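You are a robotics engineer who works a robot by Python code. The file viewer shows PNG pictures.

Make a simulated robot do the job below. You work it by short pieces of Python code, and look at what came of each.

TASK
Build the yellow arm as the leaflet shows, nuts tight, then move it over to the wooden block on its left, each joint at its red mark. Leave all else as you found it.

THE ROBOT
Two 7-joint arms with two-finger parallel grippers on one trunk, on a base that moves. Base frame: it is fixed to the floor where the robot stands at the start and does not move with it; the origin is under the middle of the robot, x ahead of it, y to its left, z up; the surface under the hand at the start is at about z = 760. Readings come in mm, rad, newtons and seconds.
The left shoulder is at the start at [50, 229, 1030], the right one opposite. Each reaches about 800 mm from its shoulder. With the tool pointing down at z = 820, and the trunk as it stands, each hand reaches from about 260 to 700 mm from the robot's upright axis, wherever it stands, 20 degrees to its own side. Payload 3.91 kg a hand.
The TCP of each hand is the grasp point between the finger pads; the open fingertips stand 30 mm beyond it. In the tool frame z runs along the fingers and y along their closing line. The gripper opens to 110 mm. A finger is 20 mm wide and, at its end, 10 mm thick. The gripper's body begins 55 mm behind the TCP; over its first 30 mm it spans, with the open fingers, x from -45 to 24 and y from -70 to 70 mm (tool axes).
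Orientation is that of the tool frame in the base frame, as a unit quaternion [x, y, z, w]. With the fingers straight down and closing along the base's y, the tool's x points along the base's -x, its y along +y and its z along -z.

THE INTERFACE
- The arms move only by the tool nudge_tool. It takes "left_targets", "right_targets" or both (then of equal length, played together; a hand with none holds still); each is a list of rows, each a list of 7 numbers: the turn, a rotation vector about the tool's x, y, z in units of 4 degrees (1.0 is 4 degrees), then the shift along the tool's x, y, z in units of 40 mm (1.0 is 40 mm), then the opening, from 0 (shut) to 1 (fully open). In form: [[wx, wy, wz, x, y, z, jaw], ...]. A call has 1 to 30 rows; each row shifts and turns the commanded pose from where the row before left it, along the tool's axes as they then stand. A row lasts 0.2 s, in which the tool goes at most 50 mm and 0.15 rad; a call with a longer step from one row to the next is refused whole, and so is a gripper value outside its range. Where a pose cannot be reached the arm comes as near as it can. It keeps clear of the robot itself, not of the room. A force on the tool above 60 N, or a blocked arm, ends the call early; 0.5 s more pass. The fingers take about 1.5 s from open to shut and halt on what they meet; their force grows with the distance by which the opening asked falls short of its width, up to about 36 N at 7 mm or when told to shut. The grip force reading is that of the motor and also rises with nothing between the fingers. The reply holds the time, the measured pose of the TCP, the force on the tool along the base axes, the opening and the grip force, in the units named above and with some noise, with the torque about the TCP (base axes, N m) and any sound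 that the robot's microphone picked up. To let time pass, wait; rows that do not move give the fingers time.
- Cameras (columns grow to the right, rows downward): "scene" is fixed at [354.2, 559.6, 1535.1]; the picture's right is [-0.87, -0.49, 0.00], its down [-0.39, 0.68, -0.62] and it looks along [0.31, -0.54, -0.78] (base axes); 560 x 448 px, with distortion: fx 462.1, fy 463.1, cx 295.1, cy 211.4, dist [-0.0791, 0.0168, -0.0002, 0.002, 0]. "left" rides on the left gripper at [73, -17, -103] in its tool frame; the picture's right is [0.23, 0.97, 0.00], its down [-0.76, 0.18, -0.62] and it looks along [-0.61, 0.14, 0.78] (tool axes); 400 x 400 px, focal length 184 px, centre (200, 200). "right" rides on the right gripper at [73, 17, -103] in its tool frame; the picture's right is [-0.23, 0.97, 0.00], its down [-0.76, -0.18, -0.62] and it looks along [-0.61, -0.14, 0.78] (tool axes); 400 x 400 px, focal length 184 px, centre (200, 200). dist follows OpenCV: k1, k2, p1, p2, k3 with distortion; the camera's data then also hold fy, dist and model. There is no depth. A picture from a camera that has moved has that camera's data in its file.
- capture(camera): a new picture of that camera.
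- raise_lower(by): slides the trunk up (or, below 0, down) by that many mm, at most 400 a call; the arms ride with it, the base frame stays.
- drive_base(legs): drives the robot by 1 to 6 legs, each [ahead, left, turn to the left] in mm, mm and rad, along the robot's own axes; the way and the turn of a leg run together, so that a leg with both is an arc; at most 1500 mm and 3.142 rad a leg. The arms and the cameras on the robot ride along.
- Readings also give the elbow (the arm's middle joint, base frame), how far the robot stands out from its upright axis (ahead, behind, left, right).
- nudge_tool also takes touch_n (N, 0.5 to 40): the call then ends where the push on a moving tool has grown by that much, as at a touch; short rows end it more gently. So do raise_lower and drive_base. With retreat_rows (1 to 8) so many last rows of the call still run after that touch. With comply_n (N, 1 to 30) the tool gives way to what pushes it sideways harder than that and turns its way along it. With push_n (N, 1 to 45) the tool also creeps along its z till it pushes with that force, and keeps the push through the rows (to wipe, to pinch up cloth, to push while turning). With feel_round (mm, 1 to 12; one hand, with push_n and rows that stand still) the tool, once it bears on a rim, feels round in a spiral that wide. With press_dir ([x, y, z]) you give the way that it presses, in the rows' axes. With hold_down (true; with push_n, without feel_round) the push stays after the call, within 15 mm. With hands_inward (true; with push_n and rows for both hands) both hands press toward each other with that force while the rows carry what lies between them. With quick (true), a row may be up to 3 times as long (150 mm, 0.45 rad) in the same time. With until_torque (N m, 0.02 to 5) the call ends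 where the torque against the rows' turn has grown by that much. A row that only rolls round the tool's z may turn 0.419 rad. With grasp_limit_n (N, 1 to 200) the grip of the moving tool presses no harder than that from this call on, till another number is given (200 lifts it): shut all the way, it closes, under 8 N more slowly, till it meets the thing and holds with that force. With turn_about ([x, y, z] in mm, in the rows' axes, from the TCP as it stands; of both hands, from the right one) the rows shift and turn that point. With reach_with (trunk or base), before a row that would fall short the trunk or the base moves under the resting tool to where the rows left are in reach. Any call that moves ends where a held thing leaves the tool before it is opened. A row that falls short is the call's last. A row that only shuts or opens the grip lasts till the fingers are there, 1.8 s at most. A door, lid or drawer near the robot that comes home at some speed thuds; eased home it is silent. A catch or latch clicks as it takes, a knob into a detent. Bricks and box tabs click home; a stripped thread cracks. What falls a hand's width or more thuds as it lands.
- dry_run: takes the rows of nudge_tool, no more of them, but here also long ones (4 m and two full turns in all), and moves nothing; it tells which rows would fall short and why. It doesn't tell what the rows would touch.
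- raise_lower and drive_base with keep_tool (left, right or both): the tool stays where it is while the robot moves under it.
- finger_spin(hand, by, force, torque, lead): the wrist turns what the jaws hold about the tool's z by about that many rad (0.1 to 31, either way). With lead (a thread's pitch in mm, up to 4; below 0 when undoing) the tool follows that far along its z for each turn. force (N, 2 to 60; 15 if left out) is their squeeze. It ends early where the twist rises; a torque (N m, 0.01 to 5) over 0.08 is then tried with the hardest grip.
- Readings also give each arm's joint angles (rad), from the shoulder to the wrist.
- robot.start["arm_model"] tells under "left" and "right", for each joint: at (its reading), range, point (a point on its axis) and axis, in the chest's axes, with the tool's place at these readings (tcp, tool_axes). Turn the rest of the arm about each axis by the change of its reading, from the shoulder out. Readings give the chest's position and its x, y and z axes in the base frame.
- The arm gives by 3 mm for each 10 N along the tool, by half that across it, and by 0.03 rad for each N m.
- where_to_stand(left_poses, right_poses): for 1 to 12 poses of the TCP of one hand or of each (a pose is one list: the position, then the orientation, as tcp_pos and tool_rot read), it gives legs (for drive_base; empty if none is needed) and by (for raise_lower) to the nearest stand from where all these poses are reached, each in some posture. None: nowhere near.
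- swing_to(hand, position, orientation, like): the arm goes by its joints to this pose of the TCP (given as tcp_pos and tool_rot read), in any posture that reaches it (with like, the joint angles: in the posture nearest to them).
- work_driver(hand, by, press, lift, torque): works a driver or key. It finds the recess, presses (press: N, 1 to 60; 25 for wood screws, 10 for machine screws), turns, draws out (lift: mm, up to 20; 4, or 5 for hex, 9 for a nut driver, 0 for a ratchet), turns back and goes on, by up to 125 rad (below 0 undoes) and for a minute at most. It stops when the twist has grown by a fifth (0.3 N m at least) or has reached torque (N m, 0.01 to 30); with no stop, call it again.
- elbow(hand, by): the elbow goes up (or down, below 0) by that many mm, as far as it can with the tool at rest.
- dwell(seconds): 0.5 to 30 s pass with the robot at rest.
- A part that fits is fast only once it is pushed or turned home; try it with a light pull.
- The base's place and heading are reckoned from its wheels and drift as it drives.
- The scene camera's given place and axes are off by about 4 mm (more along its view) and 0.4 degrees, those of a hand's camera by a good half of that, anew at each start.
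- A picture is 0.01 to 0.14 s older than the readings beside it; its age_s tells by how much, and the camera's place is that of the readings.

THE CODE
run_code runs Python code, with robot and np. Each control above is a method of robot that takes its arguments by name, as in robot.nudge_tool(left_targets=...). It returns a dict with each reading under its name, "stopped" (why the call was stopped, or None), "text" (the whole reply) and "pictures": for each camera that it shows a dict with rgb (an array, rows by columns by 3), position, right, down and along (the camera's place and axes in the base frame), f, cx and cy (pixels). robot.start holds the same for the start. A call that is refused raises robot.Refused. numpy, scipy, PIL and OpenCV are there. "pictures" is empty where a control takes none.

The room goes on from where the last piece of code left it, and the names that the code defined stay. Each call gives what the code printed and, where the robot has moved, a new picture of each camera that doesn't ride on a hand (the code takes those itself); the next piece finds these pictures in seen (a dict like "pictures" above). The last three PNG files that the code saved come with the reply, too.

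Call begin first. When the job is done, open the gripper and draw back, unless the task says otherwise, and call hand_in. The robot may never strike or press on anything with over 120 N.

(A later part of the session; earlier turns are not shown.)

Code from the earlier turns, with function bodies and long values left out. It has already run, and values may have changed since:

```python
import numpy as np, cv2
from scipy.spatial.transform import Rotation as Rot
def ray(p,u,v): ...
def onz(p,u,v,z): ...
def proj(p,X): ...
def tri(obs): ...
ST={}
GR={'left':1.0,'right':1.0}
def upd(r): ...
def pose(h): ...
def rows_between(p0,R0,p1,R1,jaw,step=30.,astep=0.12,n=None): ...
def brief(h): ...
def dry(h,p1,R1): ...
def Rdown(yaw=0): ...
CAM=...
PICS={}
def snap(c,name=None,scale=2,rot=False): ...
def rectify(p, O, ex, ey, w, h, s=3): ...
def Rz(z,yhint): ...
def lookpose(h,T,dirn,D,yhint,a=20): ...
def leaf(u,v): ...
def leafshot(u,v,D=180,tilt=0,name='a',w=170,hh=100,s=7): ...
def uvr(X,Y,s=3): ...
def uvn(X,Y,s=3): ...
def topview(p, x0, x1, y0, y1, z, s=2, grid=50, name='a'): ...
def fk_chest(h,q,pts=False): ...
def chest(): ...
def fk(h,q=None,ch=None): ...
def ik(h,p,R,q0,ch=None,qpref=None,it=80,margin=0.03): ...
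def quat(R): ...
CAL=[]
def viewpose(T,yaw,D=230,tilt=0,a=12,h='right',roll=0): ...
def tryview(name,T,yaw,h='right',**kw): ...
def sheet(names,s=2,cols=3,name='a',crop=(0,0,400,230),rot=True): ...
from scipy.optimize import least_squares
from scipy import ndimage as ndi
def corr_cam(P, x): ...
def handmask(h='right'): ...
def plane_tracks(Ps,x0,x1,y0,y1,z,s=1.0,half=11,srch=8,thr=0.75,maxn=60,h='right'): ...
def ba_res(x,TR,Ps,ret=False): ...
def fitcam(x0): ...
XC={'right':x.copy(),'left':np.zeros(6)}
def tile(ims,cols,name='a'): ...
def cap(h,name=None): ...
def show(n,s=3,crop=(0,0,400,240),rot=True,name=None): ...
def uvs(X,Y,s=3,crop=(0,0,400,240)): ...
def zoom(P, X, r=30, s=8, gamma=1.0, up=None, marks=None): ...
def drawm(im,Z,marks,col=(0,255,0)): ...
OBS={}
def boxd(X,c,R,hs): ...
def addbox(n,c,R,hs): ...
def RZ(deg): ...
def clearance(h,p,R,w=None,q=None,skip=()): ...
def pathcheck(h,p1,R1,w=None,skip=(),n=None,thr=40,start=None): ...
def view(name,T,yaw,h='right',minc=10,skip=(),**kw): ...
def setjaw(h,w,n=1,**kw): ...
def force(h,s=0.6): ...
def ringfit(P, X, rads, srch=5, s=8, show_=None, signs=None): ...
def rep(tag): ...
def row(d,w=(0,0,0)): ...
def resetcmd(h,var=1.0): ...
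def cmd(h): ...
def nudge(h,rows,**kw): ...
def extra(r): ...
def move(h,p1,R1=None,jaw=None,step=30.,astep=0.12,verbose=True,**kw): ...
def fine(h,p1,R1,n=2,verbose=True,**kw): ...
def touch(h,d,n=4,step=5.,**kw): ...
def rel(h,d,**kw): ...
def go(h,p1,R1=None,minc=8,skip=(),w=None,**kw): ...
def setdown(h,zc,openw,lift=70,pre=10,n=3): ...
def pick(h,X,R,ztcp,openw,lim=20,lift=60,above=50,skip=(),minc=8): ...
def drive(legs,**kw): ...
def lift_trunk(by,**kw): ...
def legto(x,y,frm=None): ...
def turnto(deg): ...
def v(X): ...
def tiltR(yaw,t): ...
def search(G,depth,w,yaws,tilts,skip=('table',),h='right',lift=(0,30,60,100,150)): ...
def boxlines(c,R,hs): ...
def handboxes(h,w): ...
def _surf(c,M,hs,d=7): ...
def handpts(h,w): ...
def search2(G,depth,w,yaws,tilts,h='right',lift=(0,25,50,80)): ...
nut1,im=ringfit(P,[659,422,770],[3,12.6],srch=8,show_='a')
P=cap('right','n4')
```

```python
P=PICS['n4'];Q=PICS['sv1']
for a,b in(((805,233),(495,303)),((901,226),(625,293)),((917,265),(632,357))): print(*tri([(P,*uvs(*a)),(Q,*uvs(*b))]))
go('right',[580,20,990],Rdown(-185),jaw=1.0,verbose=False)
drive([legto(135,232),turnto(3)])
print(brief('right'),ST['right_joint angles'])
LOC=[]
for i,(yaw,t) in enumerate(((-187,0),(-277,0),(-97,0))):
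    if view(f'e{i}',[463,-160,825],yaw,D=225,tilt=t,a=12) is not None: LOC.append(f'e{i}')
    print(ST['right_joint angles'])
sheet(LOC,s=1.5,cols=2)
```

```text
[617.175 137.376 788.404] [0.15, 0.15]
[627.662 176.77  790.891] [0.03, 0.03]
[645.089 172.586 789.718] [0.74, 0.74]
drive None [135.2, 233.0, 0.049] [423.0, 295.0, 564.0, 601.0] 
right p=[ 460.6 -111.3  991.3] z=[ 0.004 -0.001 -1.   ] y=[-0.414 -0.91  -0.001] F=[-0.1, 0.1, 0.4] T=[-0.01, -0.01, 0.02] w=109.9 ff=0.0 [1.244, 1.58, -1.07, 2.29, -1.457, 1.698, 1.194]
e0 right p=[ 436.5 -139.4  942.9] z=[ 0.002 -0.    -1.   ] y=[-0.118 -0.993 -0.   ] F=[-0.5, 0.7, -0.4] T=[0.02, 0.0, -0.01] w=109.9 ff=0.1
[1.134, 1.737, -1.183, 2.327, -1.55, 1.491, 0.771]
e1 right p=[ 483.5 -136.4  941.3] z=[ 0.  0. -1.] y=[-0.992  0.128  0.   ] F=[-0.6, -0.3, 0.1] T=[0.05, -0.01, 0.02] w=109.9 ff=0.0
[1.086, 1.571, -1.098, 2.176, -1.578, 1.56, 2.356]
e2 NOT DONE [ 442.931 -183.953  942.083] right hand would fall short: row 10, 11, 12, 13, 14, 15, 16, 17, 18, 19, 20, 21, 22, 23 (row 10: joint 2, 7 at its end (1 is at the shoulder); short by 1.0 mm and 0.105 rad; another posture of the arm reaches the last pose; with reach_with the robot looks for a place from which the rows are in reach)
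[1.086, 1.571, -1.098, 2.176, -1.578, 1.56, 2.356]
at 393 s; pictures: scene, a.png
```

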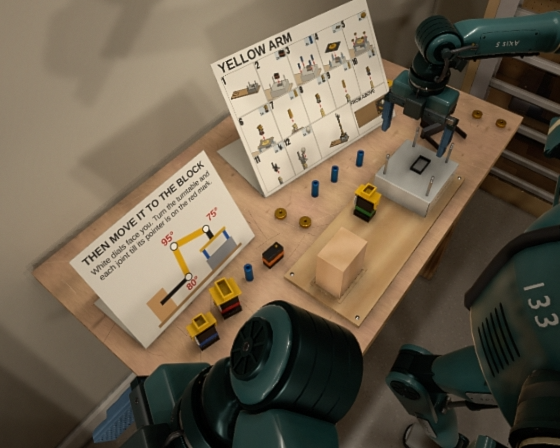

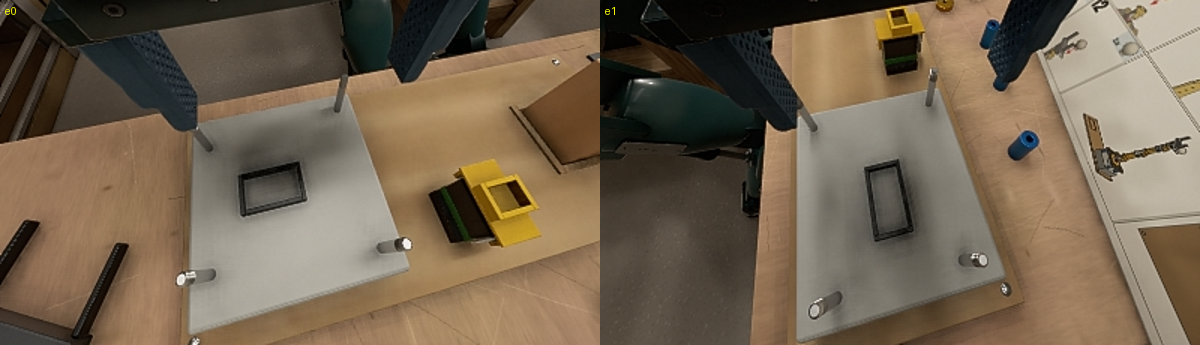

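```python
lib14=r'''
def _logimg(P):
    if 'log' not in P: P['log']=np.log(P['rgb'].astype(np.float32)+12)
    return P['log']
def edge_meas(P,segs,srch,h='right',mask=True,ds=3.0,thr=0.05):
    L=_logimg(P); out=[]; hm=P.get('mask')
    for si,(A,B) in enumerate(segs):
        A=np.array(A,float);B=np.array(B,float)
        if min((A-P['position'])@P['along'],(B-P['position'])@P['along'])<10: continue
        a,b=proj(P,[A,B]); n=int(max(2,min(30,np.linalg.norm(b-a)/ds)))
        t=(b-a)/max(1e-6,np.linalg.norm(b-a)); nr=np.array([-t[1],t[0]])
        for f in np.linspace(0.1,0.9,n):
            c=proj(P,A+(B-A)*f)[0]
            if not(3<c[0]<L.shape[1]-4 and 3<c[1]<L.shape[0]-4): continue
            if hm is not None and not hm[int(c[1]),int(c[0])]: continue
            s=np.arange(-srch-1,srch+1.01,0.25)
            prof=np.zeros((len(s),3))
            for k in(-1,0,1):
                q=c+k*t+s[:,None]*nr
                prof+=np.stack([ndi.map_coordinates(np.exp(L[...,ch]*0.5) if False else L[...,ch],[q[:,1],q[:,0]],order=1,mode='nearest') for ch in range(3)],1)/3
            prof=np.exp(prof*0.6); g=np.linalg.norm(ndi.gaussian_filter1d(prof,2,axis=0,order=1),axis=1)*4/prof.mean()
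            g=g*np.exp(-0.5*(s/(srch*1.2))**2); g[:4]=0;g[-4:]=0; i=g.argmax()
            if g[i]<thr or i<=4 or i>=len(s)-5: continue
            di=0.5*(g[i-1]-g[i+1])/(g[i-1]-2*g[i]+g[i+1]-1e-9)
            out.append((si,f,c+(s[i]+di*.25)*nr,nr))
    return out
def edge_fit(Ps,model,x0,free=None,srchs=(4,2.5,1.5),prior=None,verbose=True):
    x=np.array(x0,float); free=list(range(len(x))) if free is None else free
    for sr in srchs:
        M=[edge_meas(P,model(x),sr) for P in Ps]
        def res(y):
            xx=x.copy(); xx[free]=y; S=np.array(model(xx),float); r=[]
            for P,m in zip(Ps,M):
                if not m: continue
                si=np.array([a[0] for a in m]); f=np.array([a[1] for a in m])[:,None]
                uv=proj(P,S[si,0]*(1-f)+S[si,1]*f)
                r.append(((uv-np.array([a[2] for a in m]))*np.array([a[3] for a in m])).sum(1))
            r.append((y-np.array(x0,float)[free])*(0.02 if prior is None else np.array(prior)))
            return np.concatenate(r)
        s=least_squares(res,x[free],loss='cauchy',f_scale=0.4*sr/1.5); x[free]=s.x
    if verbose: print('fit',np.round(x,2),'n',len(s.fun),'med',round(float(np.median(np.abs(s.fun))),2))
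    return x
def rect(c,yaw,hx,hy,z):
    Rm=RZ(yaw); P=[np.array([c[0],c[1],z])+Rm@np.array([a*hx,b*hy,0]) for a,b in((1,1),(1,-1),(-1,-1),(-1,1))]
    return [(P[i],P[(i+1)%4]) for i in range(4)]
def overlay(P,X,segs,r=50,s=6,gamma=0.75,col=(0,255,0),up=None):
    im,Z=zoom(P,X,r=r,s=s,gamma=gamma,up=up); drawm(im,Z,[list(a) for a in segs],col); return im
def spin_to(h,p,yaw,tilt=0,**kw):
    # turn the long way round if needed, keeping track of the yaw as a continuous number
    R=cmd(h)[1]; y0=np.degrees(np.arctan2(-R[0,1],R[1,1])); q7=ST[h+'_joint angles'][6]
    y0=y0+360*np.round(((-135-np.degrees(q7))-y0)/360) if h=='right' else y0
    n=int(np.ceil(abs(yaw-y0)/120)) or 1; p0=cmd(h)[0]; p=np.array(p,float)
    for i in range(1,n+1): go(h,p0+(p-p0)*i/n,tiltR(y0+(yaw-y0)*i/n,tilt if i==n else 0),verbose=(i==n),**kw)
'''
open('lib14.py','w').write(lib14); exec(lib14)
go('left',[260,640,1130],Rdown(80)@Rot.from_euler('y',-30,degrees=True).as_matrix())
go('right',[460,-160,950],Rdown(-187),verbose=False)
for i,(yaw,t) in ((2,(-97,0)),(3,(-30,0))):
    if view(f'e{i}',[463,-160,825],yaw,D=225,tilt=t,a=12) is not None: LOC.append(f'e{i}')
    print(ST['right_joint angles'])
def basemodel(x):
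    c=np.array([x[0],x[1],0]); cp=c+RZ(x[2])@np.array([0,x[6],0])
    return rect(c,x[2],x[3],x[4],x[5])+rect(cp,x[2],x[7],x[8],x[9])
for n in CAL: PICS[n+'c']['mask']=handmask()
for n in LOC: PICS[n]['mask']=handmask()
xb0=edge_fit([PICS[n+'c'] for n in CAL[:10]],basemodel,[465.2,-159.4,-7.4,63,68,818,-10.5,13.4,23.3,823])
xb=edge_fit([PICS[n] for n in LOC],basemodel,xb0+np.r_[-2,-1,np.zeros(8)],free=[0,1,2],srchs=(6,4,2.5,1.5))
for n in LOC: edge_fit([PICS[n]],basemodel,xb,free=[0,1,2])
tile([overlay(PICS[n],[463,-160,820],basemodel(xb),r=90,s=3.5) for n in LOC],2)
```

```text
Traceback (most recent call last):
  File "code70", line 57, in <module>
    go('left',[260,640,1130],Rdown(80)@Rot.from_euler('y',-30,degrees=True).as_matrix())
    ~~^^^^^^^^^^^^^^^^^^^^^^^^^^^^^^^^^^^^^^^^^^^^^^^^^^^^^^^^^^^^^^^^^^^^^^^^^^^^^^^^^^
RuntimeError: left hand would fall short: row 2, 3, 4, 5 (row 2: joint 1, 4, 6 at its end (1 is at the shoulder); short by 15.0 mm and 0.035 rad; the last pose is in reach with the trunk moved by -50.0 mm; with reach_with the robot looks for a place from which the rows are in reach)
at 393 s; pictures: scene
```

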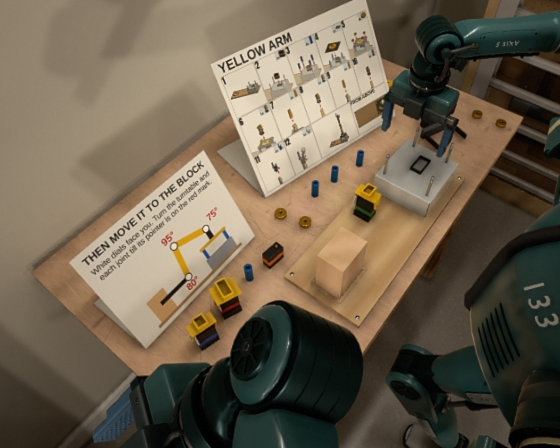

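```python
addbox('chest',[850,1300,500],RZ(-7.4),[270,420,520])
go('left',[390,720,1020],Rdown(70)); print(ST['left_elbow'],ST['left_joint angles'])
go('right',[460,-160,950],Rdown(-187),verbose=False)
for i,(yaw,t) in ((2,(-97,0)),(3,(-30,0))):
    if view(f'e{i}',[463,-160,825],yaw,D=225,tilt=t,a=12) is not None: LOC.append(f'e{i}')
    print(ST['right_joint angles'])
def basemodel(x):
    c=np.array([x[0],x[1],0]); cp=c+RZ(x[2])@np.array([0,x[6],0])
    return rect(c,x[2],x[3],x[4],x[5])+rect(cp,x[2],x[7],x[8],x[9])
for n in CAL: PICS[n+'c']['mask']=handmask()
for n in LOC: PICS[n]['mask']=handmask()
xb0=edge_fit([PICS[n+'c'] for n in CAL[:10]],basemodel,[465.2,-159.4,-7.4,63,68,818,-10.5,13.4,23.3,823])
xb=edge_fit([PICS[n] for n in LOC],basemodel,xb0+np.r_[-2,-1,np.zeros(8)],free=[0,1,2],srchs=(6,4,2.5,1.5))
for n in LOC: edge_fit([PICS[n]],basemodel,xb,free=[0,1,2])
tile([overlay(PICS[n],[463,-160,820],basemodel(xb),r=90,s=3.5) for n in LOC],2)
```

```text
left p=[ 388.9  717.8 1021.3] z=[ 0.  0. -1.] y=[-0.94   0.341  0.   ] F=[-0.6, -0.8, 0.7] T=[0.03, 0.0, -0.03] w=109.9 ff=0.0 err [-1.1 -2.2  1.3] 0.05 
[117.3, 764.9, 1097.2] [2.203, 1.831, -1.819, 2.084, -1.522, 1.965, -1.684]
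e2 right p=[ 442.4 -185.4  940. ] z=[-0.003  0.    -1.   ] y=[ 0.992 -0.124 -0.003] F=[0.3, -0.8, -0.3] T=[0.01, -0.02, 0.02] w=109.9 ff=0.1
[1.114, 1.808, -1.185, 2.213, -1.522, 1.461, -0.976]
e3 right p=[ 477.  -189.   942.1] z=[-0.002  0.001 -1.   ] y=[ 0.5    0.866 -0.001] F=[1.0, -0.2, 0.8] T=[0.01, 0.0, -0.01] w=109.9 ff=0.0
[1.077, 1.689, -1.115, 2.094, -1.538, 1.515, -2.152]
fit [ 465.15 -158.9    -7.48   64.53   69.5   817.43  -10.52   13.81   23.82  821.89] n 1534 med 0.33
fit [ 462.05 -160.22   -7.43   64.53   69.5   817.43  -10.52   13.81   23.82  821.89] n 636 med 0.25
fit [ 463.58 -160.53   -7.35   64.53   69.5   817.43  -10.52   13.81   23.82  821.89] n 169 med 0.14
fit [ 461.82 -160.24   -7.25   64.53   69.5   817.43  -10.52   13.81   23.82  821.89] n 170 med 0.17
fit [ 462.16 -160.39   -7.48   64.53   69.5   817.43  -10.52   13.81   23.82  821.89] n 162 med 0.18
fit [ 462.03 -159.99   -7.43   64.53   69.5   817.43  -10.52   13.81   23.82  821.89] n 165 med 0.14
at 404 s; pictures: scene, a.png
```

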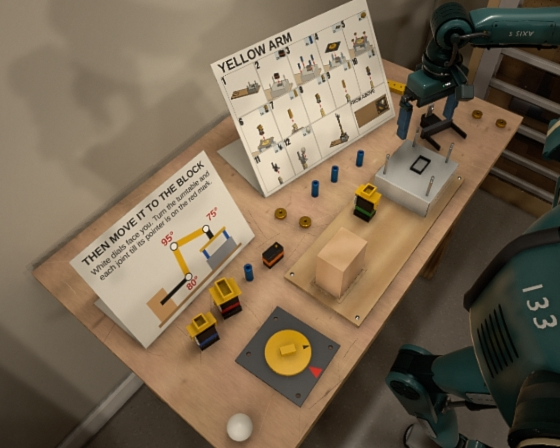

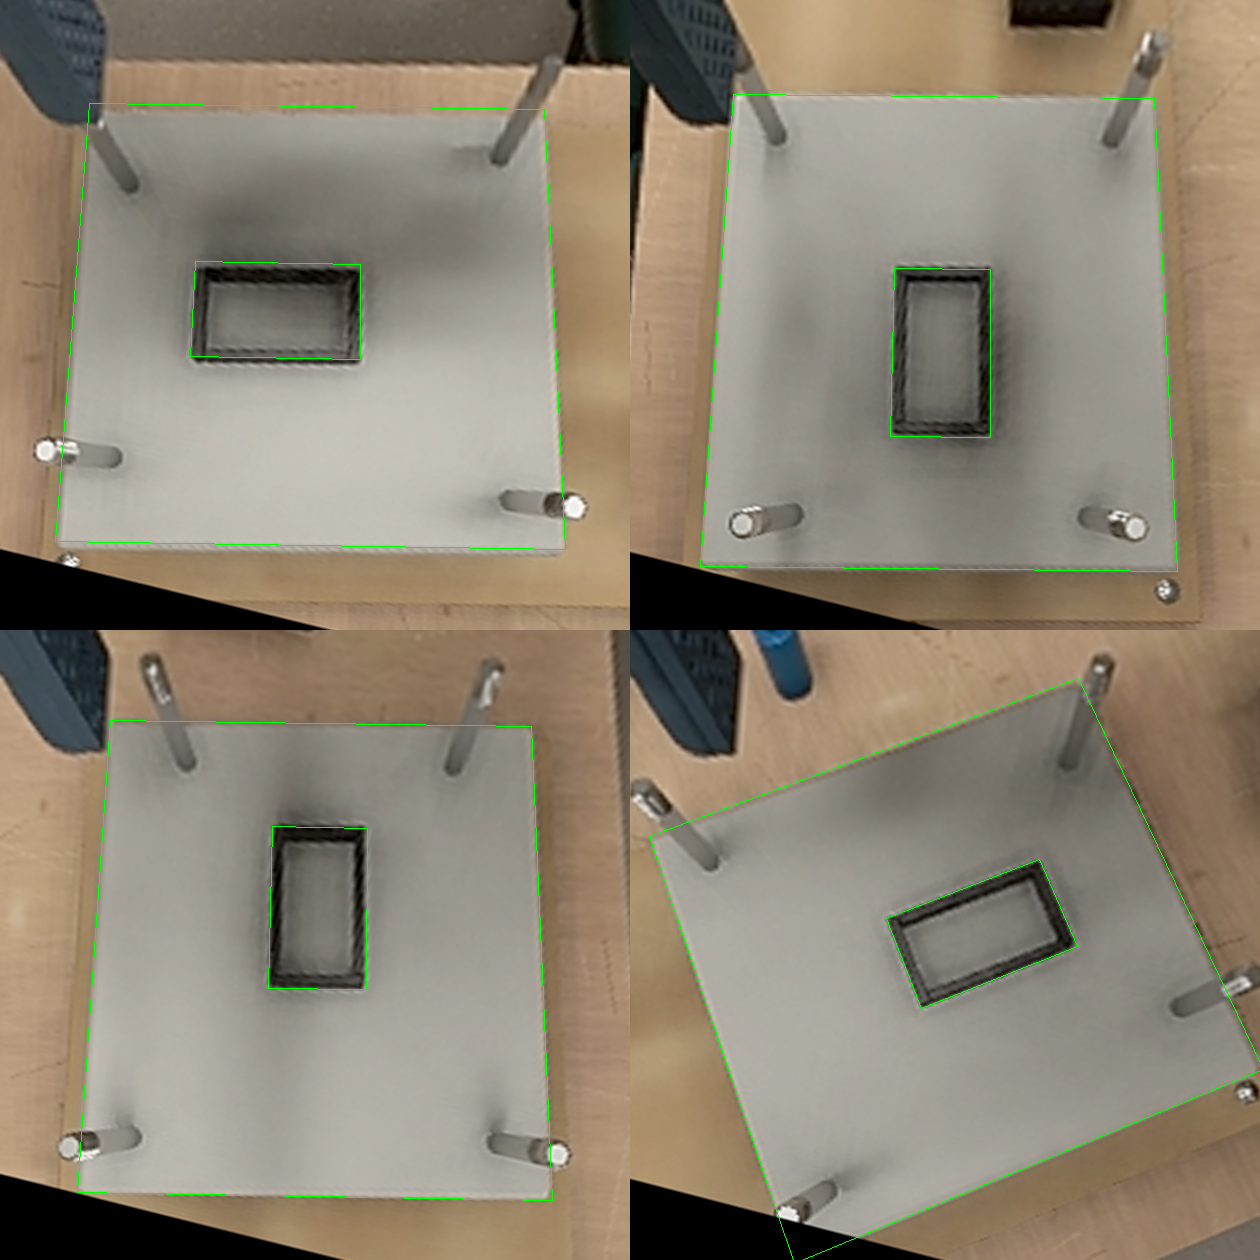

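```python
BASE=np.array([462.3,-160.3,818.]); BY=-7.4
def B(far,left,z): return np.array([BASE[0],BASE[1],z])+RZ(BY)@np.array([far,left,0])
addbox('base',B(0,0,794),RZ(BY),[65,70,24])
STUD={'FL':(50,55),'FR':(40,-55),'NL':(-50,55),'NR':(-40,-55)}
for k,(a,b) in STUD.items(): addbox('stud'+k,B(a,b,846),RZ(BY),[3,3,29])
go('right',[560,40,960],Rdown(-103.4),jaw=45/110,verbose=False)
del OBS['servo']
go('right',[632,148,860],Rdown(-103.4)); upd(robot.dwell(seconds=0.5))
P=cap('right','sv2'); show('sv2')
svm=lambda x:rect(x[:2],x[2],10,20,x[3])
xs=edge_fit([P],svm,[631,154,-13.4,791],free=[0,1,2],srchs=(5,3,2))
overlay(P,[*xs[:2],785],svm(xs),r=35,s=12,gamma=0.55).save('a.png')
```

```text
right p=[634.5 149.  860.9] z=[ 0.  0. -1.] y=[ 0.973 -0.232  0.   ] F=[0.0, -0.9, 0.2] T=[0.0, -0.01, -0.04] w=45.1 ff=0.0 err [2.5 1.  0.9] 0.0 
   near {'block': (37, 'finger', np.float64(0.5))}
fit [633.77 154.75 -13.15 791.  ] n 42 med 0.08
at 409 s; pictures: scene, sv2.png, a.png
```

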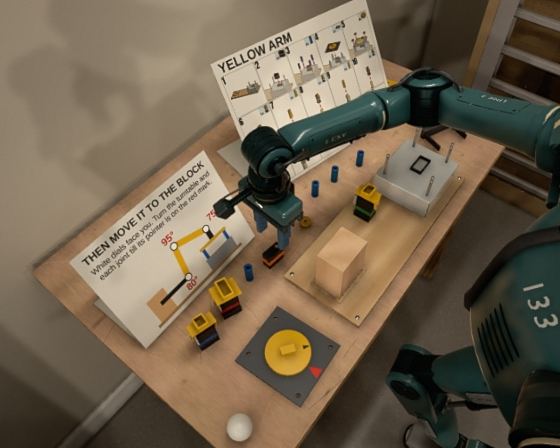

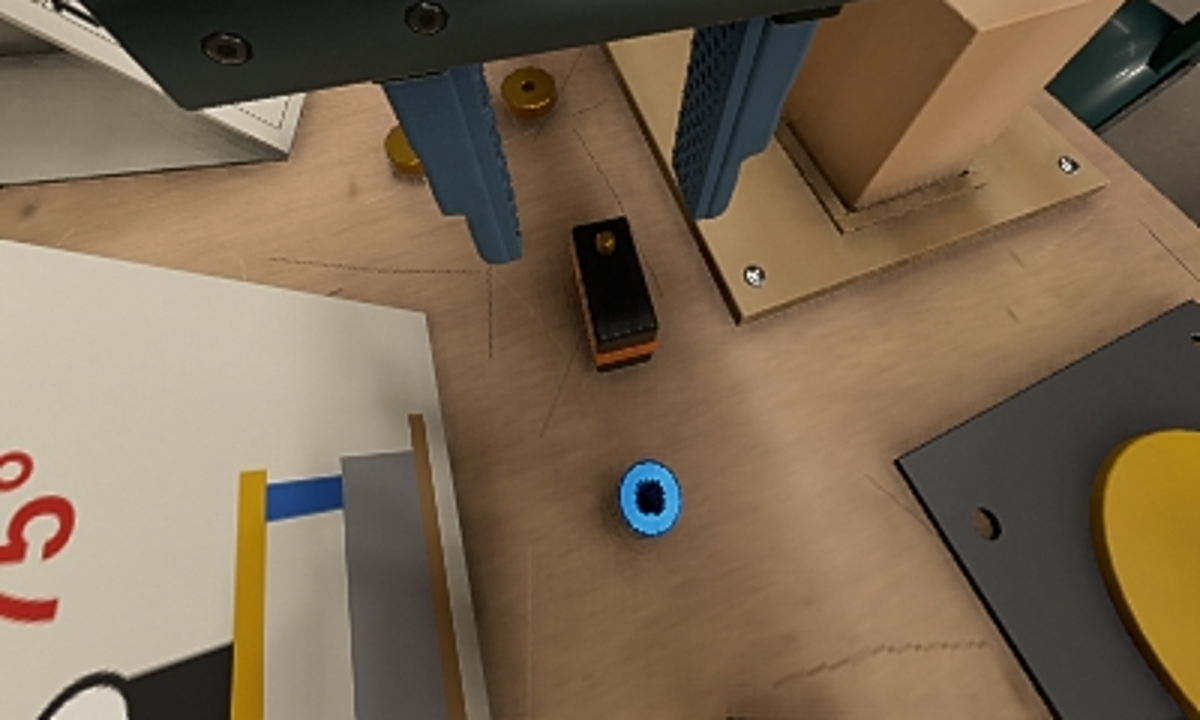

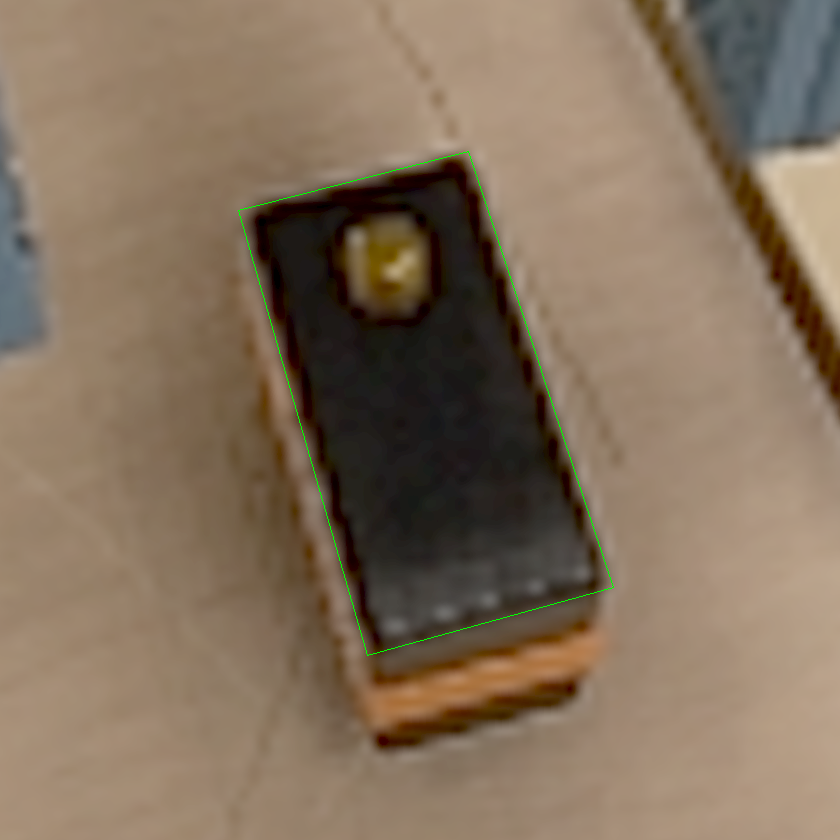

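```python
lib15=r'''
def toolcam(P,h='right'):
    # the same picture with its camera given in the tool frame
    c,M=CAM[h]; Q=dict(P.get('raw',P)); Q['position']=TC[h][0]; Q['right'],Q['down'],Q['along']=TC[h][1]; Q.pop('mask',None)
    return corr_cam(Q,XC[h])
'''
exec(lib15); open('lib15.py','w').write(lib15)
# exact nominal camera pose in the tool frame, averaged over pictures
cs=[];Ms=[]
for n in CAL:
    P=PICS[n]; p,R=P['tcp']; cs.append(R.T@(P['position']-p)); Ms.append(np.array([P['right'],P['down'],P['along']])@R)
TC={'right':(np.mean(cs,0),np.mean(Ms,0))}; print(TC,np.std(cs,0))
gp=pick('right',[633.3,154.7],Rdown(-103.2),803,40,lim=30,lift=100)
P=cap('right','sv3'); show('sv3')
Q=toolcam(P)
xh=edge_fit([Q],lambda x:rect(x[:2],x[2],20,10,x[3]),[0,0,0,12.3],free=[0,1,2],srchs=(4,2.5,1.5))
overlay(Q,[0,0,20],rect(xh[:2],xh[2],20,10,xh[3])+rect(xh[:2],xh[2],20,10,43.3),r=35,s=12,gamma=0.5,up=[0,0,-1]).save('a.png')
```

```text
{'right': (array([  73.375,   16.971, -102.821]), array([[-0.227,  0.974,  0.   ],
       [-0.761, -0.177, -0.624],
       [-0.607, -0.141,  0.782]]))} [0.973 0.986 0.848]
touch none moved [ -2.2   1.  -50.9] right p=[631.6 154.9 802.8] z=[ 0.003 -0.    -1.   ] y=[ 0.973 -0.232  0.003] F=[-0.9, 0.6, -0.3] T=[-0.03, -0.01, -0.05] w=40.2 ff=0.1 
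fine right p=[634.  154.8 802.4] z=[ 0.003 -0.    -1.   ] y=[ 0.973 -0.232  0.003] F=[-0.6, 0.2, 0.6] T=[0.0, 0.0, 0.0] w=40.2 ff=0.1 err [ 0.7  0.1 -0.6] 0.25
jaw right p=[634.1 154.8 802.5] z=[ 0.003 -0.    -1.   ] y=[ 0.973 -0.232  0.003] F=[-0.3, -0.1, -0.7] T=[0.01, 0.0, -0.02] w=19.1 ff=28.4 
right p=[632.5 152.8 903.7] z=[ 0.003 -0.    -1.   ] y=[ 0.973 -0.232  0.003] F=[-0.1, -0.1, -0.6] T=[0.02, 0.03, 0.01] w=19.1 ff=28.6 err [-0.8 -1.9  0.7] 0.25 
fit [-3.24 -1.41  4.35 12.3 ] n 45 med 0.23
at 416 s; pictures: scene, sv3.png, a.png
```

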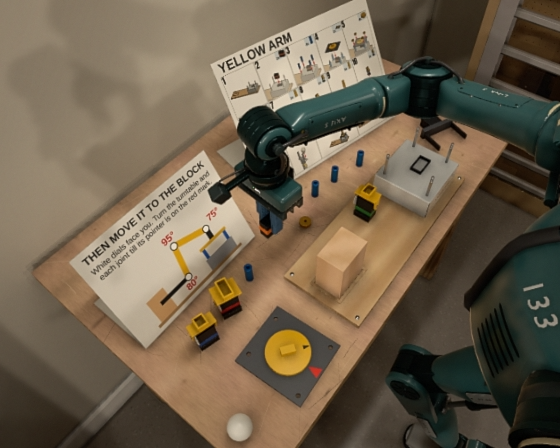

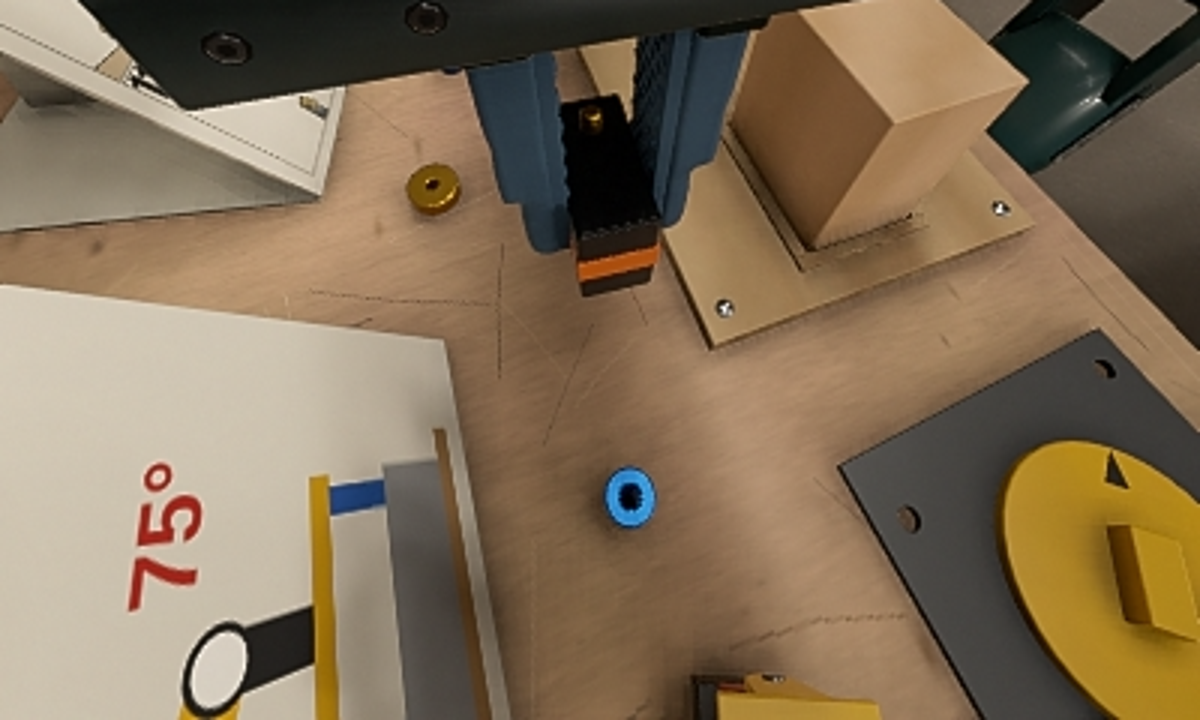

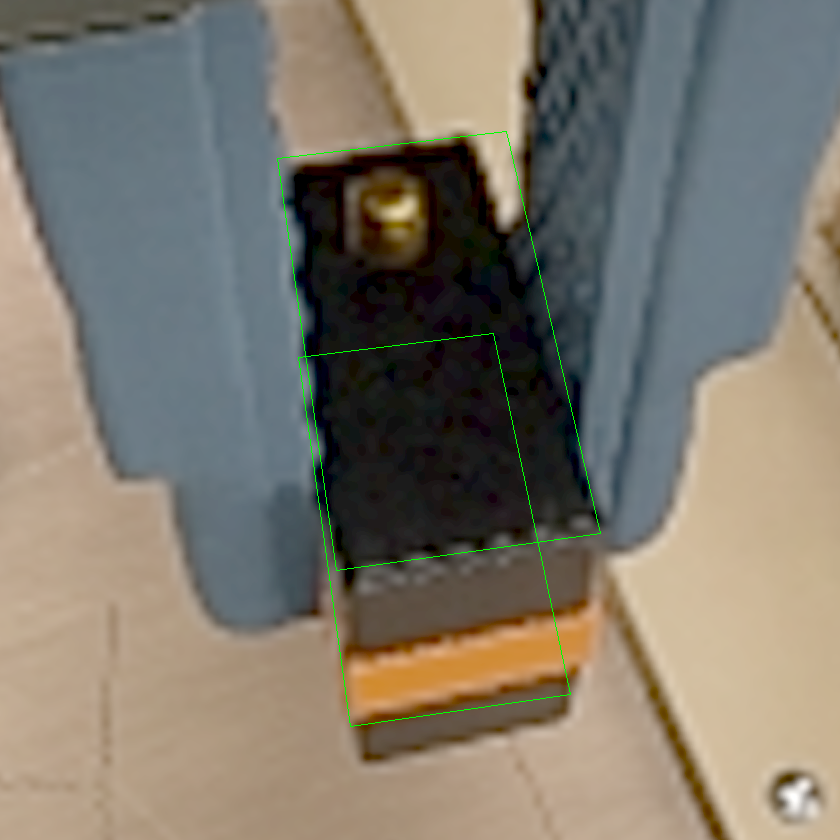

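```python
def boxsegs(c,yaw,hx,hy,z0,z1):
    a=rect(c,yaw,hx,hy,z0); b=rect(c,yaw,hx,hy,z1); return a+b+[(u[0],v[0]) for u,v in zip(a,b)]
TC['right']=(np.array([73.2,17,-102.9]),TC['right'][1])
Q=toolcam(PICS['sv3'])
im1=overlay(Q,[0,0,20],boxsegs([0,0],0,20,10,12,43),r=35,s=10,gamma=0.5,up=[0,0,-1]); im1.save('a.png')
go('right',[560,40,960],verbose=False)
spin_to('right',B(0,-10.5,950),-277.4)
Rp=Rdown(-277.4); go('right',B(0,-10.5,900),Rp); fine('right',B(0,-10.5,900),Rp)
j=GR['right']
def campose(P,h='right'):
    M=np.array([P['right'],P['down'],P['along']]); R=M.T@np.linalg.inv(TC[h][1].T); U,_,Vt=np.linalg.svd(R); R=U@Vt
    return np.array(P['position'])-R@TC[h][0],R
m=np.full((400,400),255,np.uint8); m[150:]=0; m[125:,150:250]=0
for d in ([0,0,0],[10,0,0],[-10,0,0],[0,10,0],[0,-10,0],[0,0,-10],[0,0,-10],[3,0,0],[-3,0,0],[0,3,0]):
    nudge('right',[row(d),row([0,0,0]),row(-np.array(d))]); upd(robot.dwell(seconds=0.5))
    P=cap('right'); P['mask']=m
    xx=edge_fit([P],basemodel,xb,free=[0,1],verbose=False); pc=campose(P['raw'])[0]
    print(d,'tcp',np.round(pose('right')[0]-B(0,-10.5,900),1),'cam',np.round(pc-B(0,-10.5,900),1),'true',np.round(pc[:2]-(xx[:2]-BASE[:2])-B(0,-10.5,900)[:2],1))
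show(P,name='b')
```

```text
right p=[ 461.1 -172.8  950.8] z=[-0.001  0.004 -1.   ] y=[-0.991  0.134  0.002] F=[-0.4, 0.7, -0.9] T=[0.02, 0.02, 0.02] w=19.1 ff=28.3 err [ 0.2 -2.1  0.8] 0.4 
right p=[ 460.8 -171.5  897.5] z=[-0.001  0.002 -1.   ] y=[-0.992  0.13   0.002] F=[-0.6, 0.2, 0.1] T=[-0.02, -0.02, 0.0] w=19.1 ff=27.8 err [-0.1 -0.8 -2.5] 0.13 
fine right p=[ 460.8 -171.7  899.8] z=[-0.001  0.002 -1.   ] y=[-0.992  0.13   0.002] F=[-0.8, -0.8, -0.3] T=[0.04, 0.01, -0.01] w=19.1 ff=27.8 err [-0.1 -1.  -0.2] 0.13
[0, 0, 0] tcp [-0.  -1.2 -0.2] cam [ 0.1 -0.8 -0.8] true [-0.  -0.4]
[10, 0, 0] tcp [-1.1 -0.4  0.1] cam [-0.2 -1.1  0.4] true [-0.3 -0.7]
[-10, 0, 0] tcp [0.5 0.8 1. ] cam [-1.   0.1  0.3] true [-0.4  0.6]
[0, 10, 0] tcp [ 0.2  0.  -0.6] cam [-0.1 -1.  -1.2] true [-0.2  0.4]
[0, -10, 0] tcp [-0.3  1.4  1.2] cam [-1.2  1.2  0.7] true [0.1 0.6]
[0, 0, -10] tcp [ 1.1  0.6 -1. ] cam [-0.5  0.4  0.6] true [0.2 0.5]
[0, 0, -10] tcp [-0.1  1.5 -1.4] cam [-1.   0.2  0.4] true [-0.8  1.3]
[3, 0, 0] tcp [-0.6 -0.5 -0.3] cam [ 0.1 -0.6 -0.9] true [-0.1  1. ]
[-3, 0, 0] tcp [1.3 0.6 1.3] cam [0.2 0.1 0.9] true [0.1 0.6]
[0, 3, 0] tcp [-0.2  0.  -0.5] cam [ 0.1 -0.5  0.5] true [ 0.3 -0.6]
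at 440 s; pictures: scene, a.png, b.png
```

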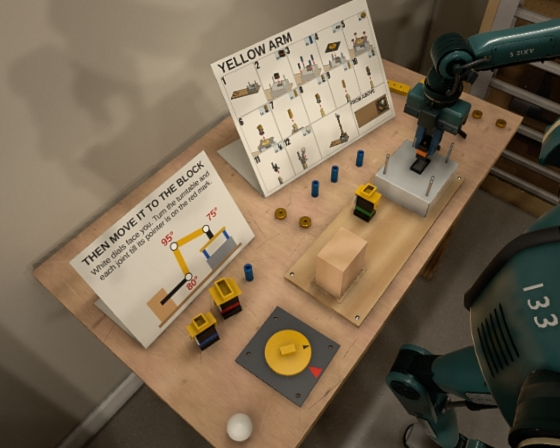

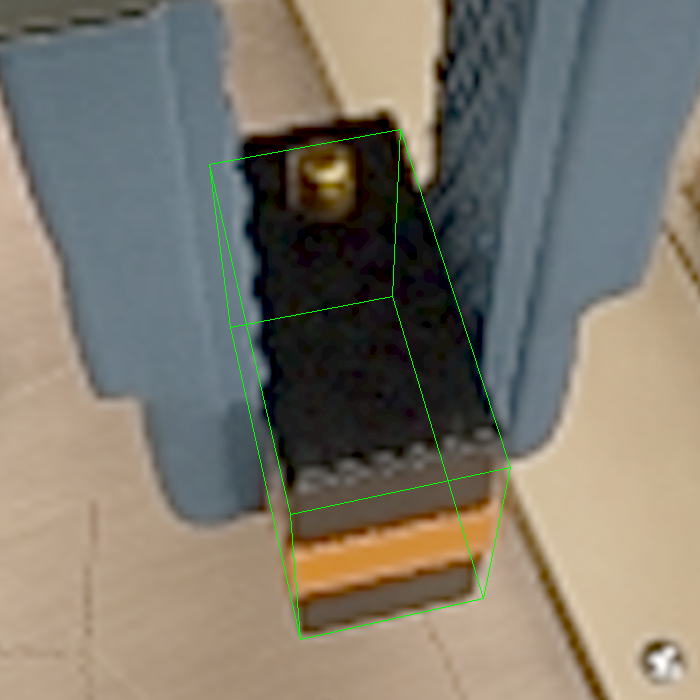

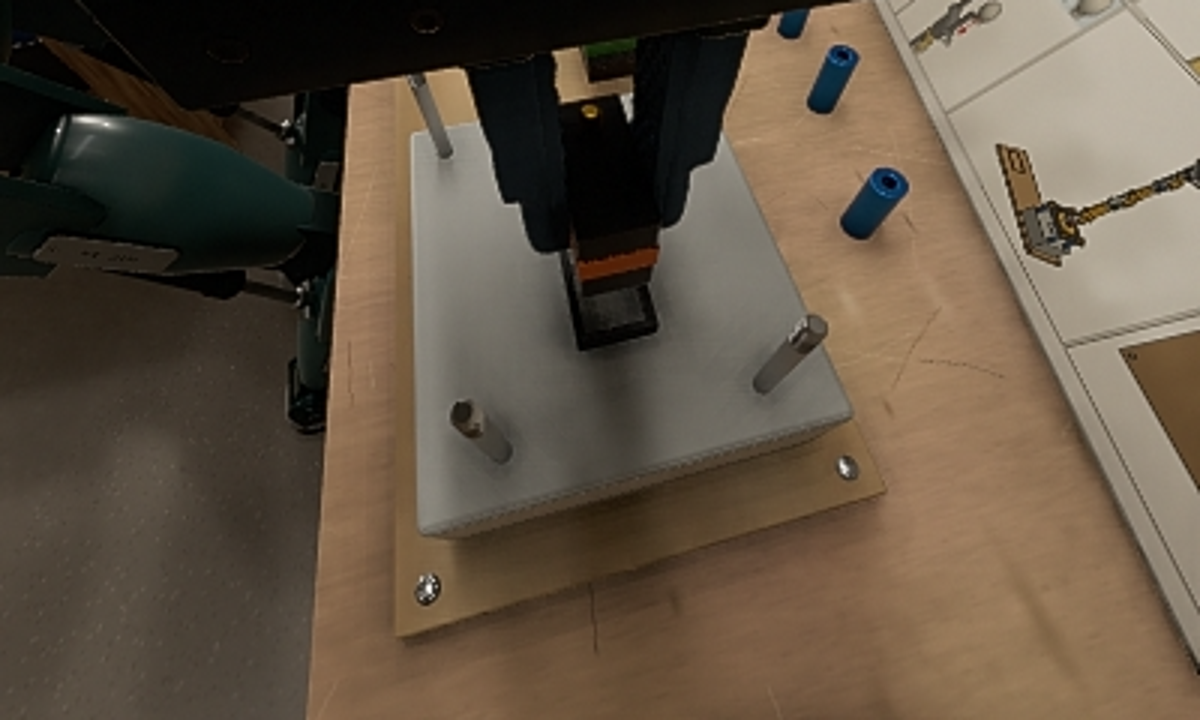

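```python
go('right',B(0,-10.5,872),Rp,step=10); fine('right',B(0,-10.5,872),Rp)
r=touch('right',[0,0,-16],n=4,step=1.0)
P=cap('right','sv4'); 
overlay(P,B(0,-10.5,825),basemodel(xb)[4:],r=40,s=10,gamma=0.5).save('a.png')
```

```text
right p=[ 460.5 -169.6  872. ] z=[-0.001  0.002 -1.   ] y=[-0.992  0.13   0.002] F=[-0.4, 0.2, 0.9] T=[-0.06, 0.0, -0.01] w=19.1 ff=28.3 err [-0.4  1.1  0. ] 0.13 
   near {'base': (24, 'finger', np.float64(1.0)), 'studFR': (37, 'finger', np.float64(0.5)), 'studNR': (37, 'finger', np.float64(0.5))}
fine right p=[ 460.5 -169.6  872. ] z=[-0.001  0.002 -1.   ] y=[-0.992  0.13   0.002] F=[0.3, 0.7, 0.6] T=[-0.01, 0.06, -0.02] w=19.1 ff=28.5 err [-0.4  1.1  0. ] 0.13
touch stopped in row 4 (right hand): the force on the tool changed moved [-0.1  0.   0. ] right p=[ 460.4 -169.6  872. ] z=[-0.001  0.002 -1.   ] y=[-0.992  0.13   0.002] F=[-0.3, 1.3, 0.6] T=[-0.02, 0.04, -0.03] w=19.1 ff=28.1
at 443 s; pictures: scene, a.png
```

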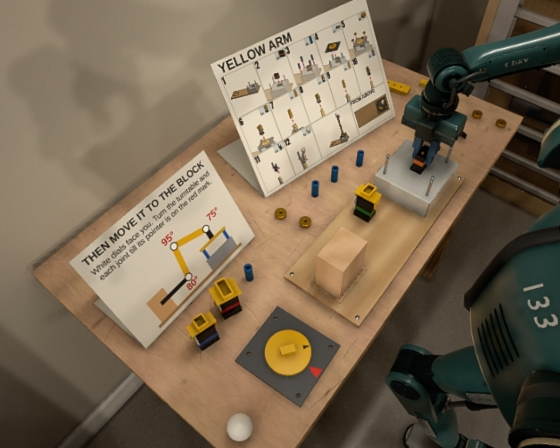

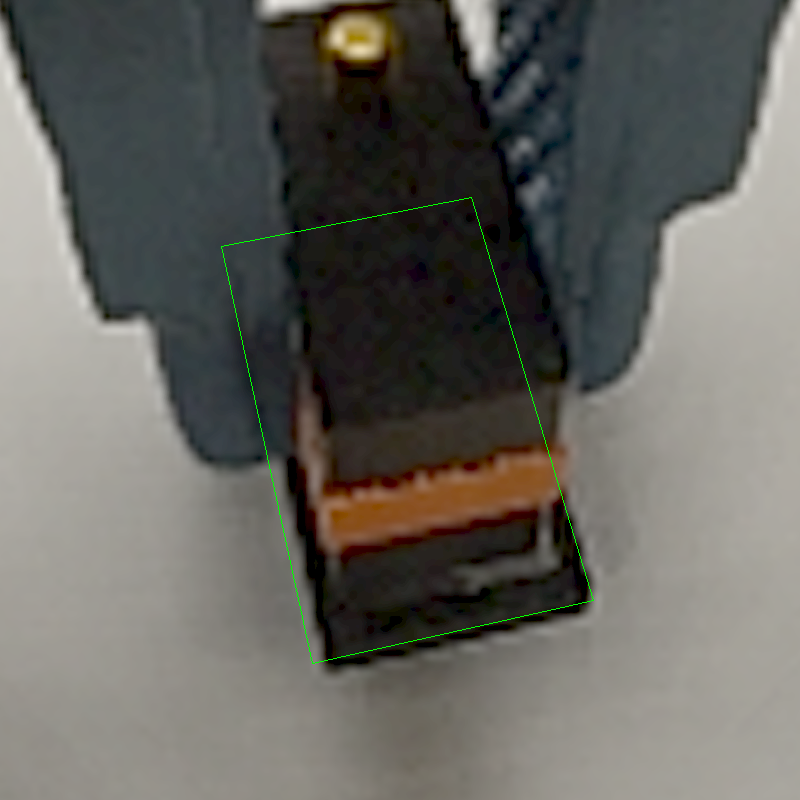

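```python
def feel(h,push,rad,n=3,**kw):
    p=pose(h)[0]
    r=nudge(h,[[0,0,0,0,0,0,GR[h]]]*n,push_n=push,feel_round=rad,**kw); print('feel',r['stopped'],'moved',np.round(pose(h)[0]-p,1),brief(h),extra(r)); return r
r=feel('right',12,3)
P=cap('right','sv5'); 
overlay(P,B(0,-10.5,825),basemodel(xb)[4:],r=40,s=10,gamma=0.5).save('a.png')
```

```text
feel stopped in row 3 (right hand): it sank and bears again, or is held from two sides; the commanded pose is now the measured one moved [ 0.8 -1.4 -7.6] right p=[ 461.2 -171.   864.4] z=[ 0.003  0.005 -1.   ] y=[-0.991  0.131 -0.002] F=[-1.3, 3.3, -0.8] T=[0.06, -0.04, 0.01] w=19.1 ff=28.5 the right tool went since the first touch: [0.4, -0.6, -7.9] | heard: snap
at 447 s; pictures: scene, a.png
```

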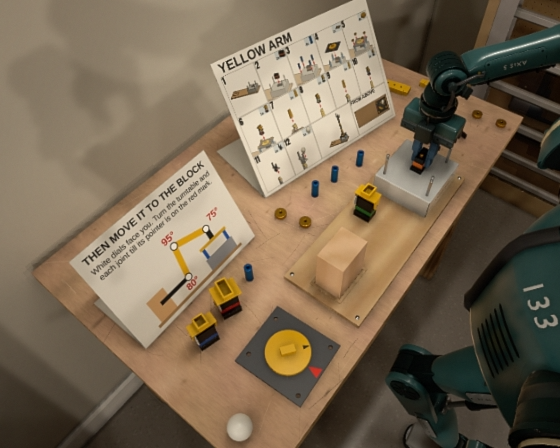

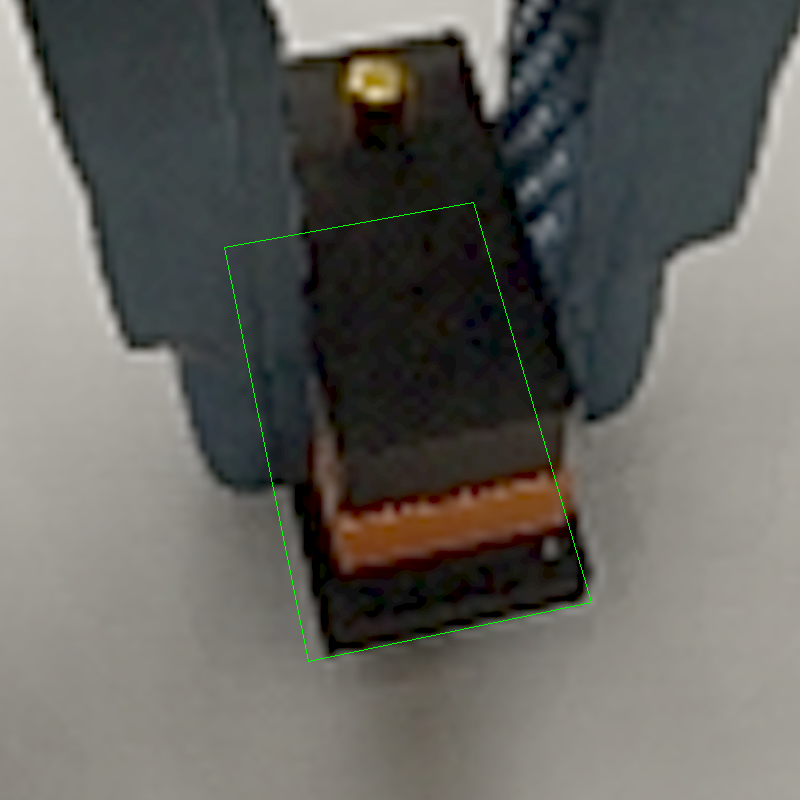

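```python
r=touch('right',[0,0,-6],n=12,step=0.7)
r=touch('right',[0,0,6],n=4,step=0.6)
setjaw('right',45)
rel('right',[0,0,80],step=15)
P=cap('right','sv6'); show('sv6')
```

```text
touch stopped in row 8 (right hand): the force on the tool changed moved [0. 0. 0.] right p=[ 461.2 -171.   864.4] z=[ 0.003  0.005 -1.   ] y=[-0.991  0.131 -0.002] F=[-2.1, 2.9, 0.8] T=[0.08, -0.01, 0.0] w=19.1 ff=28.7 
touch stopped in row 6 (right hand): the force on the tool changed moved [0. 0. 0.] right p=[ 461.2 -171.   864.4] z=[ 0.003  0.005 -1.   ] y=[-0.991  0.131 -0.002] F=[-0.2, 2.0, 0.1] T=[0.07, -0.03, 0.03] w=19.1 ff=27.8 
jaw right p=[ 463.4 -173.2  865.1] z=[ 0.003  0.005 -1.   ] y=[-0.991  0.131 -0.002] F=[0.4, -0.5, 0.4] T=[0.01, 0.02, 0.0] w=44.9 ff=0.1 
right p=[ 461.5 -171.6  943.7] z=[ 0.003  0.005 -1.   ] y=[-0.991  0.131 -0.002] F=[0.2, 0.2, 0.3] T=[0.03, -0.06, -0.03] w=44.9 ff=0.1 err [ 0.3 -0.6 -0.7] 0.0
at 453 s; pictures: scene, sv6.png
```

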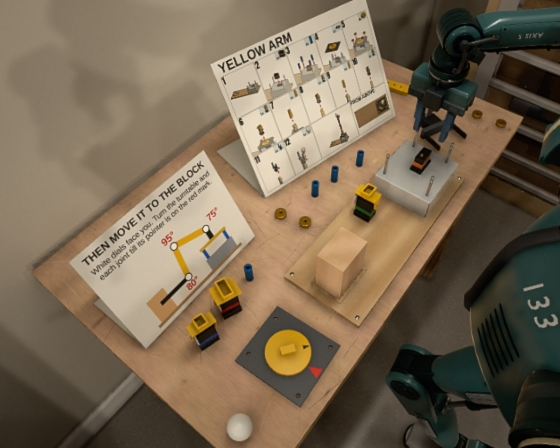

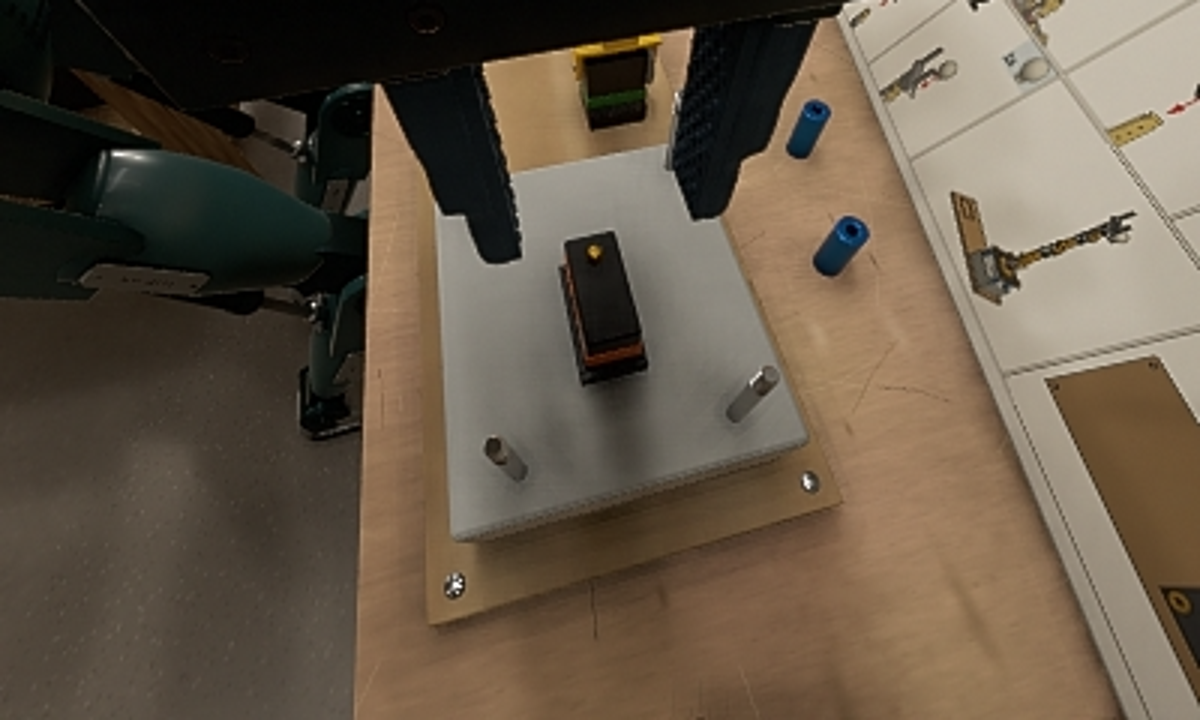

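```python
addbox('servo',B(0,-10.5,839),RZ(BY),[11,21,20])
RS=Rdown(-187.4)
def grab_spacer(name,X):
    X=np.array([X[0],X[1],800.]); OBS.pop(name,None)
    go('right',[X[0]-5,X[1],pose('right')[0][2]],RS,jaw=36/110,verbose=False)
    go('right',[X[0]-5,X[1],870],RS,verbose=False); upd(robot.dwell(seconds=0.5))
    P=cap('right'); C,im=ringfit(P,X,[3.2,7.8],srch=8,s=10); print('spacer at',C)
    gp=pick('right',C,RS,809,36,lim=25,lift=0,above=45)
    zt=gp[0][2]-800
    rel('right',[0,0,145],step=20); upd(robot.dwell(seconds=0.5))
    P=cap('right'); Ch,im2=ringfit(toolcam(P),[0,0,zt],[3.2,7.8],srch=3,s=12); print('in hand',Ch)
    return Ch,im.resize((400,400)),im2.resize((400,400))
def hover_stud(k,Ch):
    S=B(*STUD[k],876); t=S-RS@np.array([Ch[0],0,Ch[2]+40])
    go('right',t+[0,0,28],RS,verbose=False); fine('right',t+[0,0,28],RS); upd(robot.dwell(seconds=0.5))
    P=cap('right'); C,im=ringfit(P,S,[2.5],srch=2.5,s=20); print('stud seen off by',C-S)
    return t,P,im.resize((400,400))
go('right',[520,-165,950],RS,verbose=False)
Ch,i1,i2=grab_spacer('sp1',[594,-166])
t,P,i3=hover_stud('NR',Ch)
tile([i1,i2,i3],3); show(P,name='b')
```

```text
spacer at [ 598.4 -168.8  800. ]
touch none moved [ -1.3   0.2 -44.9] right p=[ 597.8 -168.9  807.7] z=[-0.    -0.002 -1.   ] y=[-0.13  -0.992  0.002] F=[-0.2, -0.8, -0.4] T=[0.0, 0.0, -0.01] w=36.0 ff=0.1 
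fine right p=[ 598.1 -168.8  809.3] z=[-0.    -0.002 -1.   ] y=[-0.13  -0.992  0.002] F=[0.2, 0.1, -0.2] T=[0.03, 0.02, 0.01] w=36.0 ff=0.0 err [-0.3  0.   0.3] 0.13
jaw right p=[ 598.1 -168.9  809.4] z=[-0.    -0.002 -1.   ] y=[-0.13  -0.992  0.002] F=[0.6, -0.6, -0.6] T=[-0.01, -0.01, 0.02] w=14.2 ff=23.0 
right p=[ 597.7 -169.4  956.1] z=[-0.002 -0.002 -1.   ] y=[-0.13  -0.992  0.002] F=[0.9, -0.4, -0.8] T=[0.01, -0.02, -0.06] w=14.2 ff=23.4 err [-0.7 -0.6  2.1] 0.17 
in hand [0.  0.8 9. ]
fine right p=[ 415.8 -210.6  953. ] z=[ 0. -0. -1.] y=[-0.13  -0.992  0.   ] F=[0.5, 0.8, 0.1] T=[-0.01, 0.01, 0.02] w=14.2 ff=23.3 err [ 0.3 -0.9  0. ] 0.05
stud seen off by [ 1.6 -1.1  0. ]
at 470 s; pictures: scene, a.png, b.png
```

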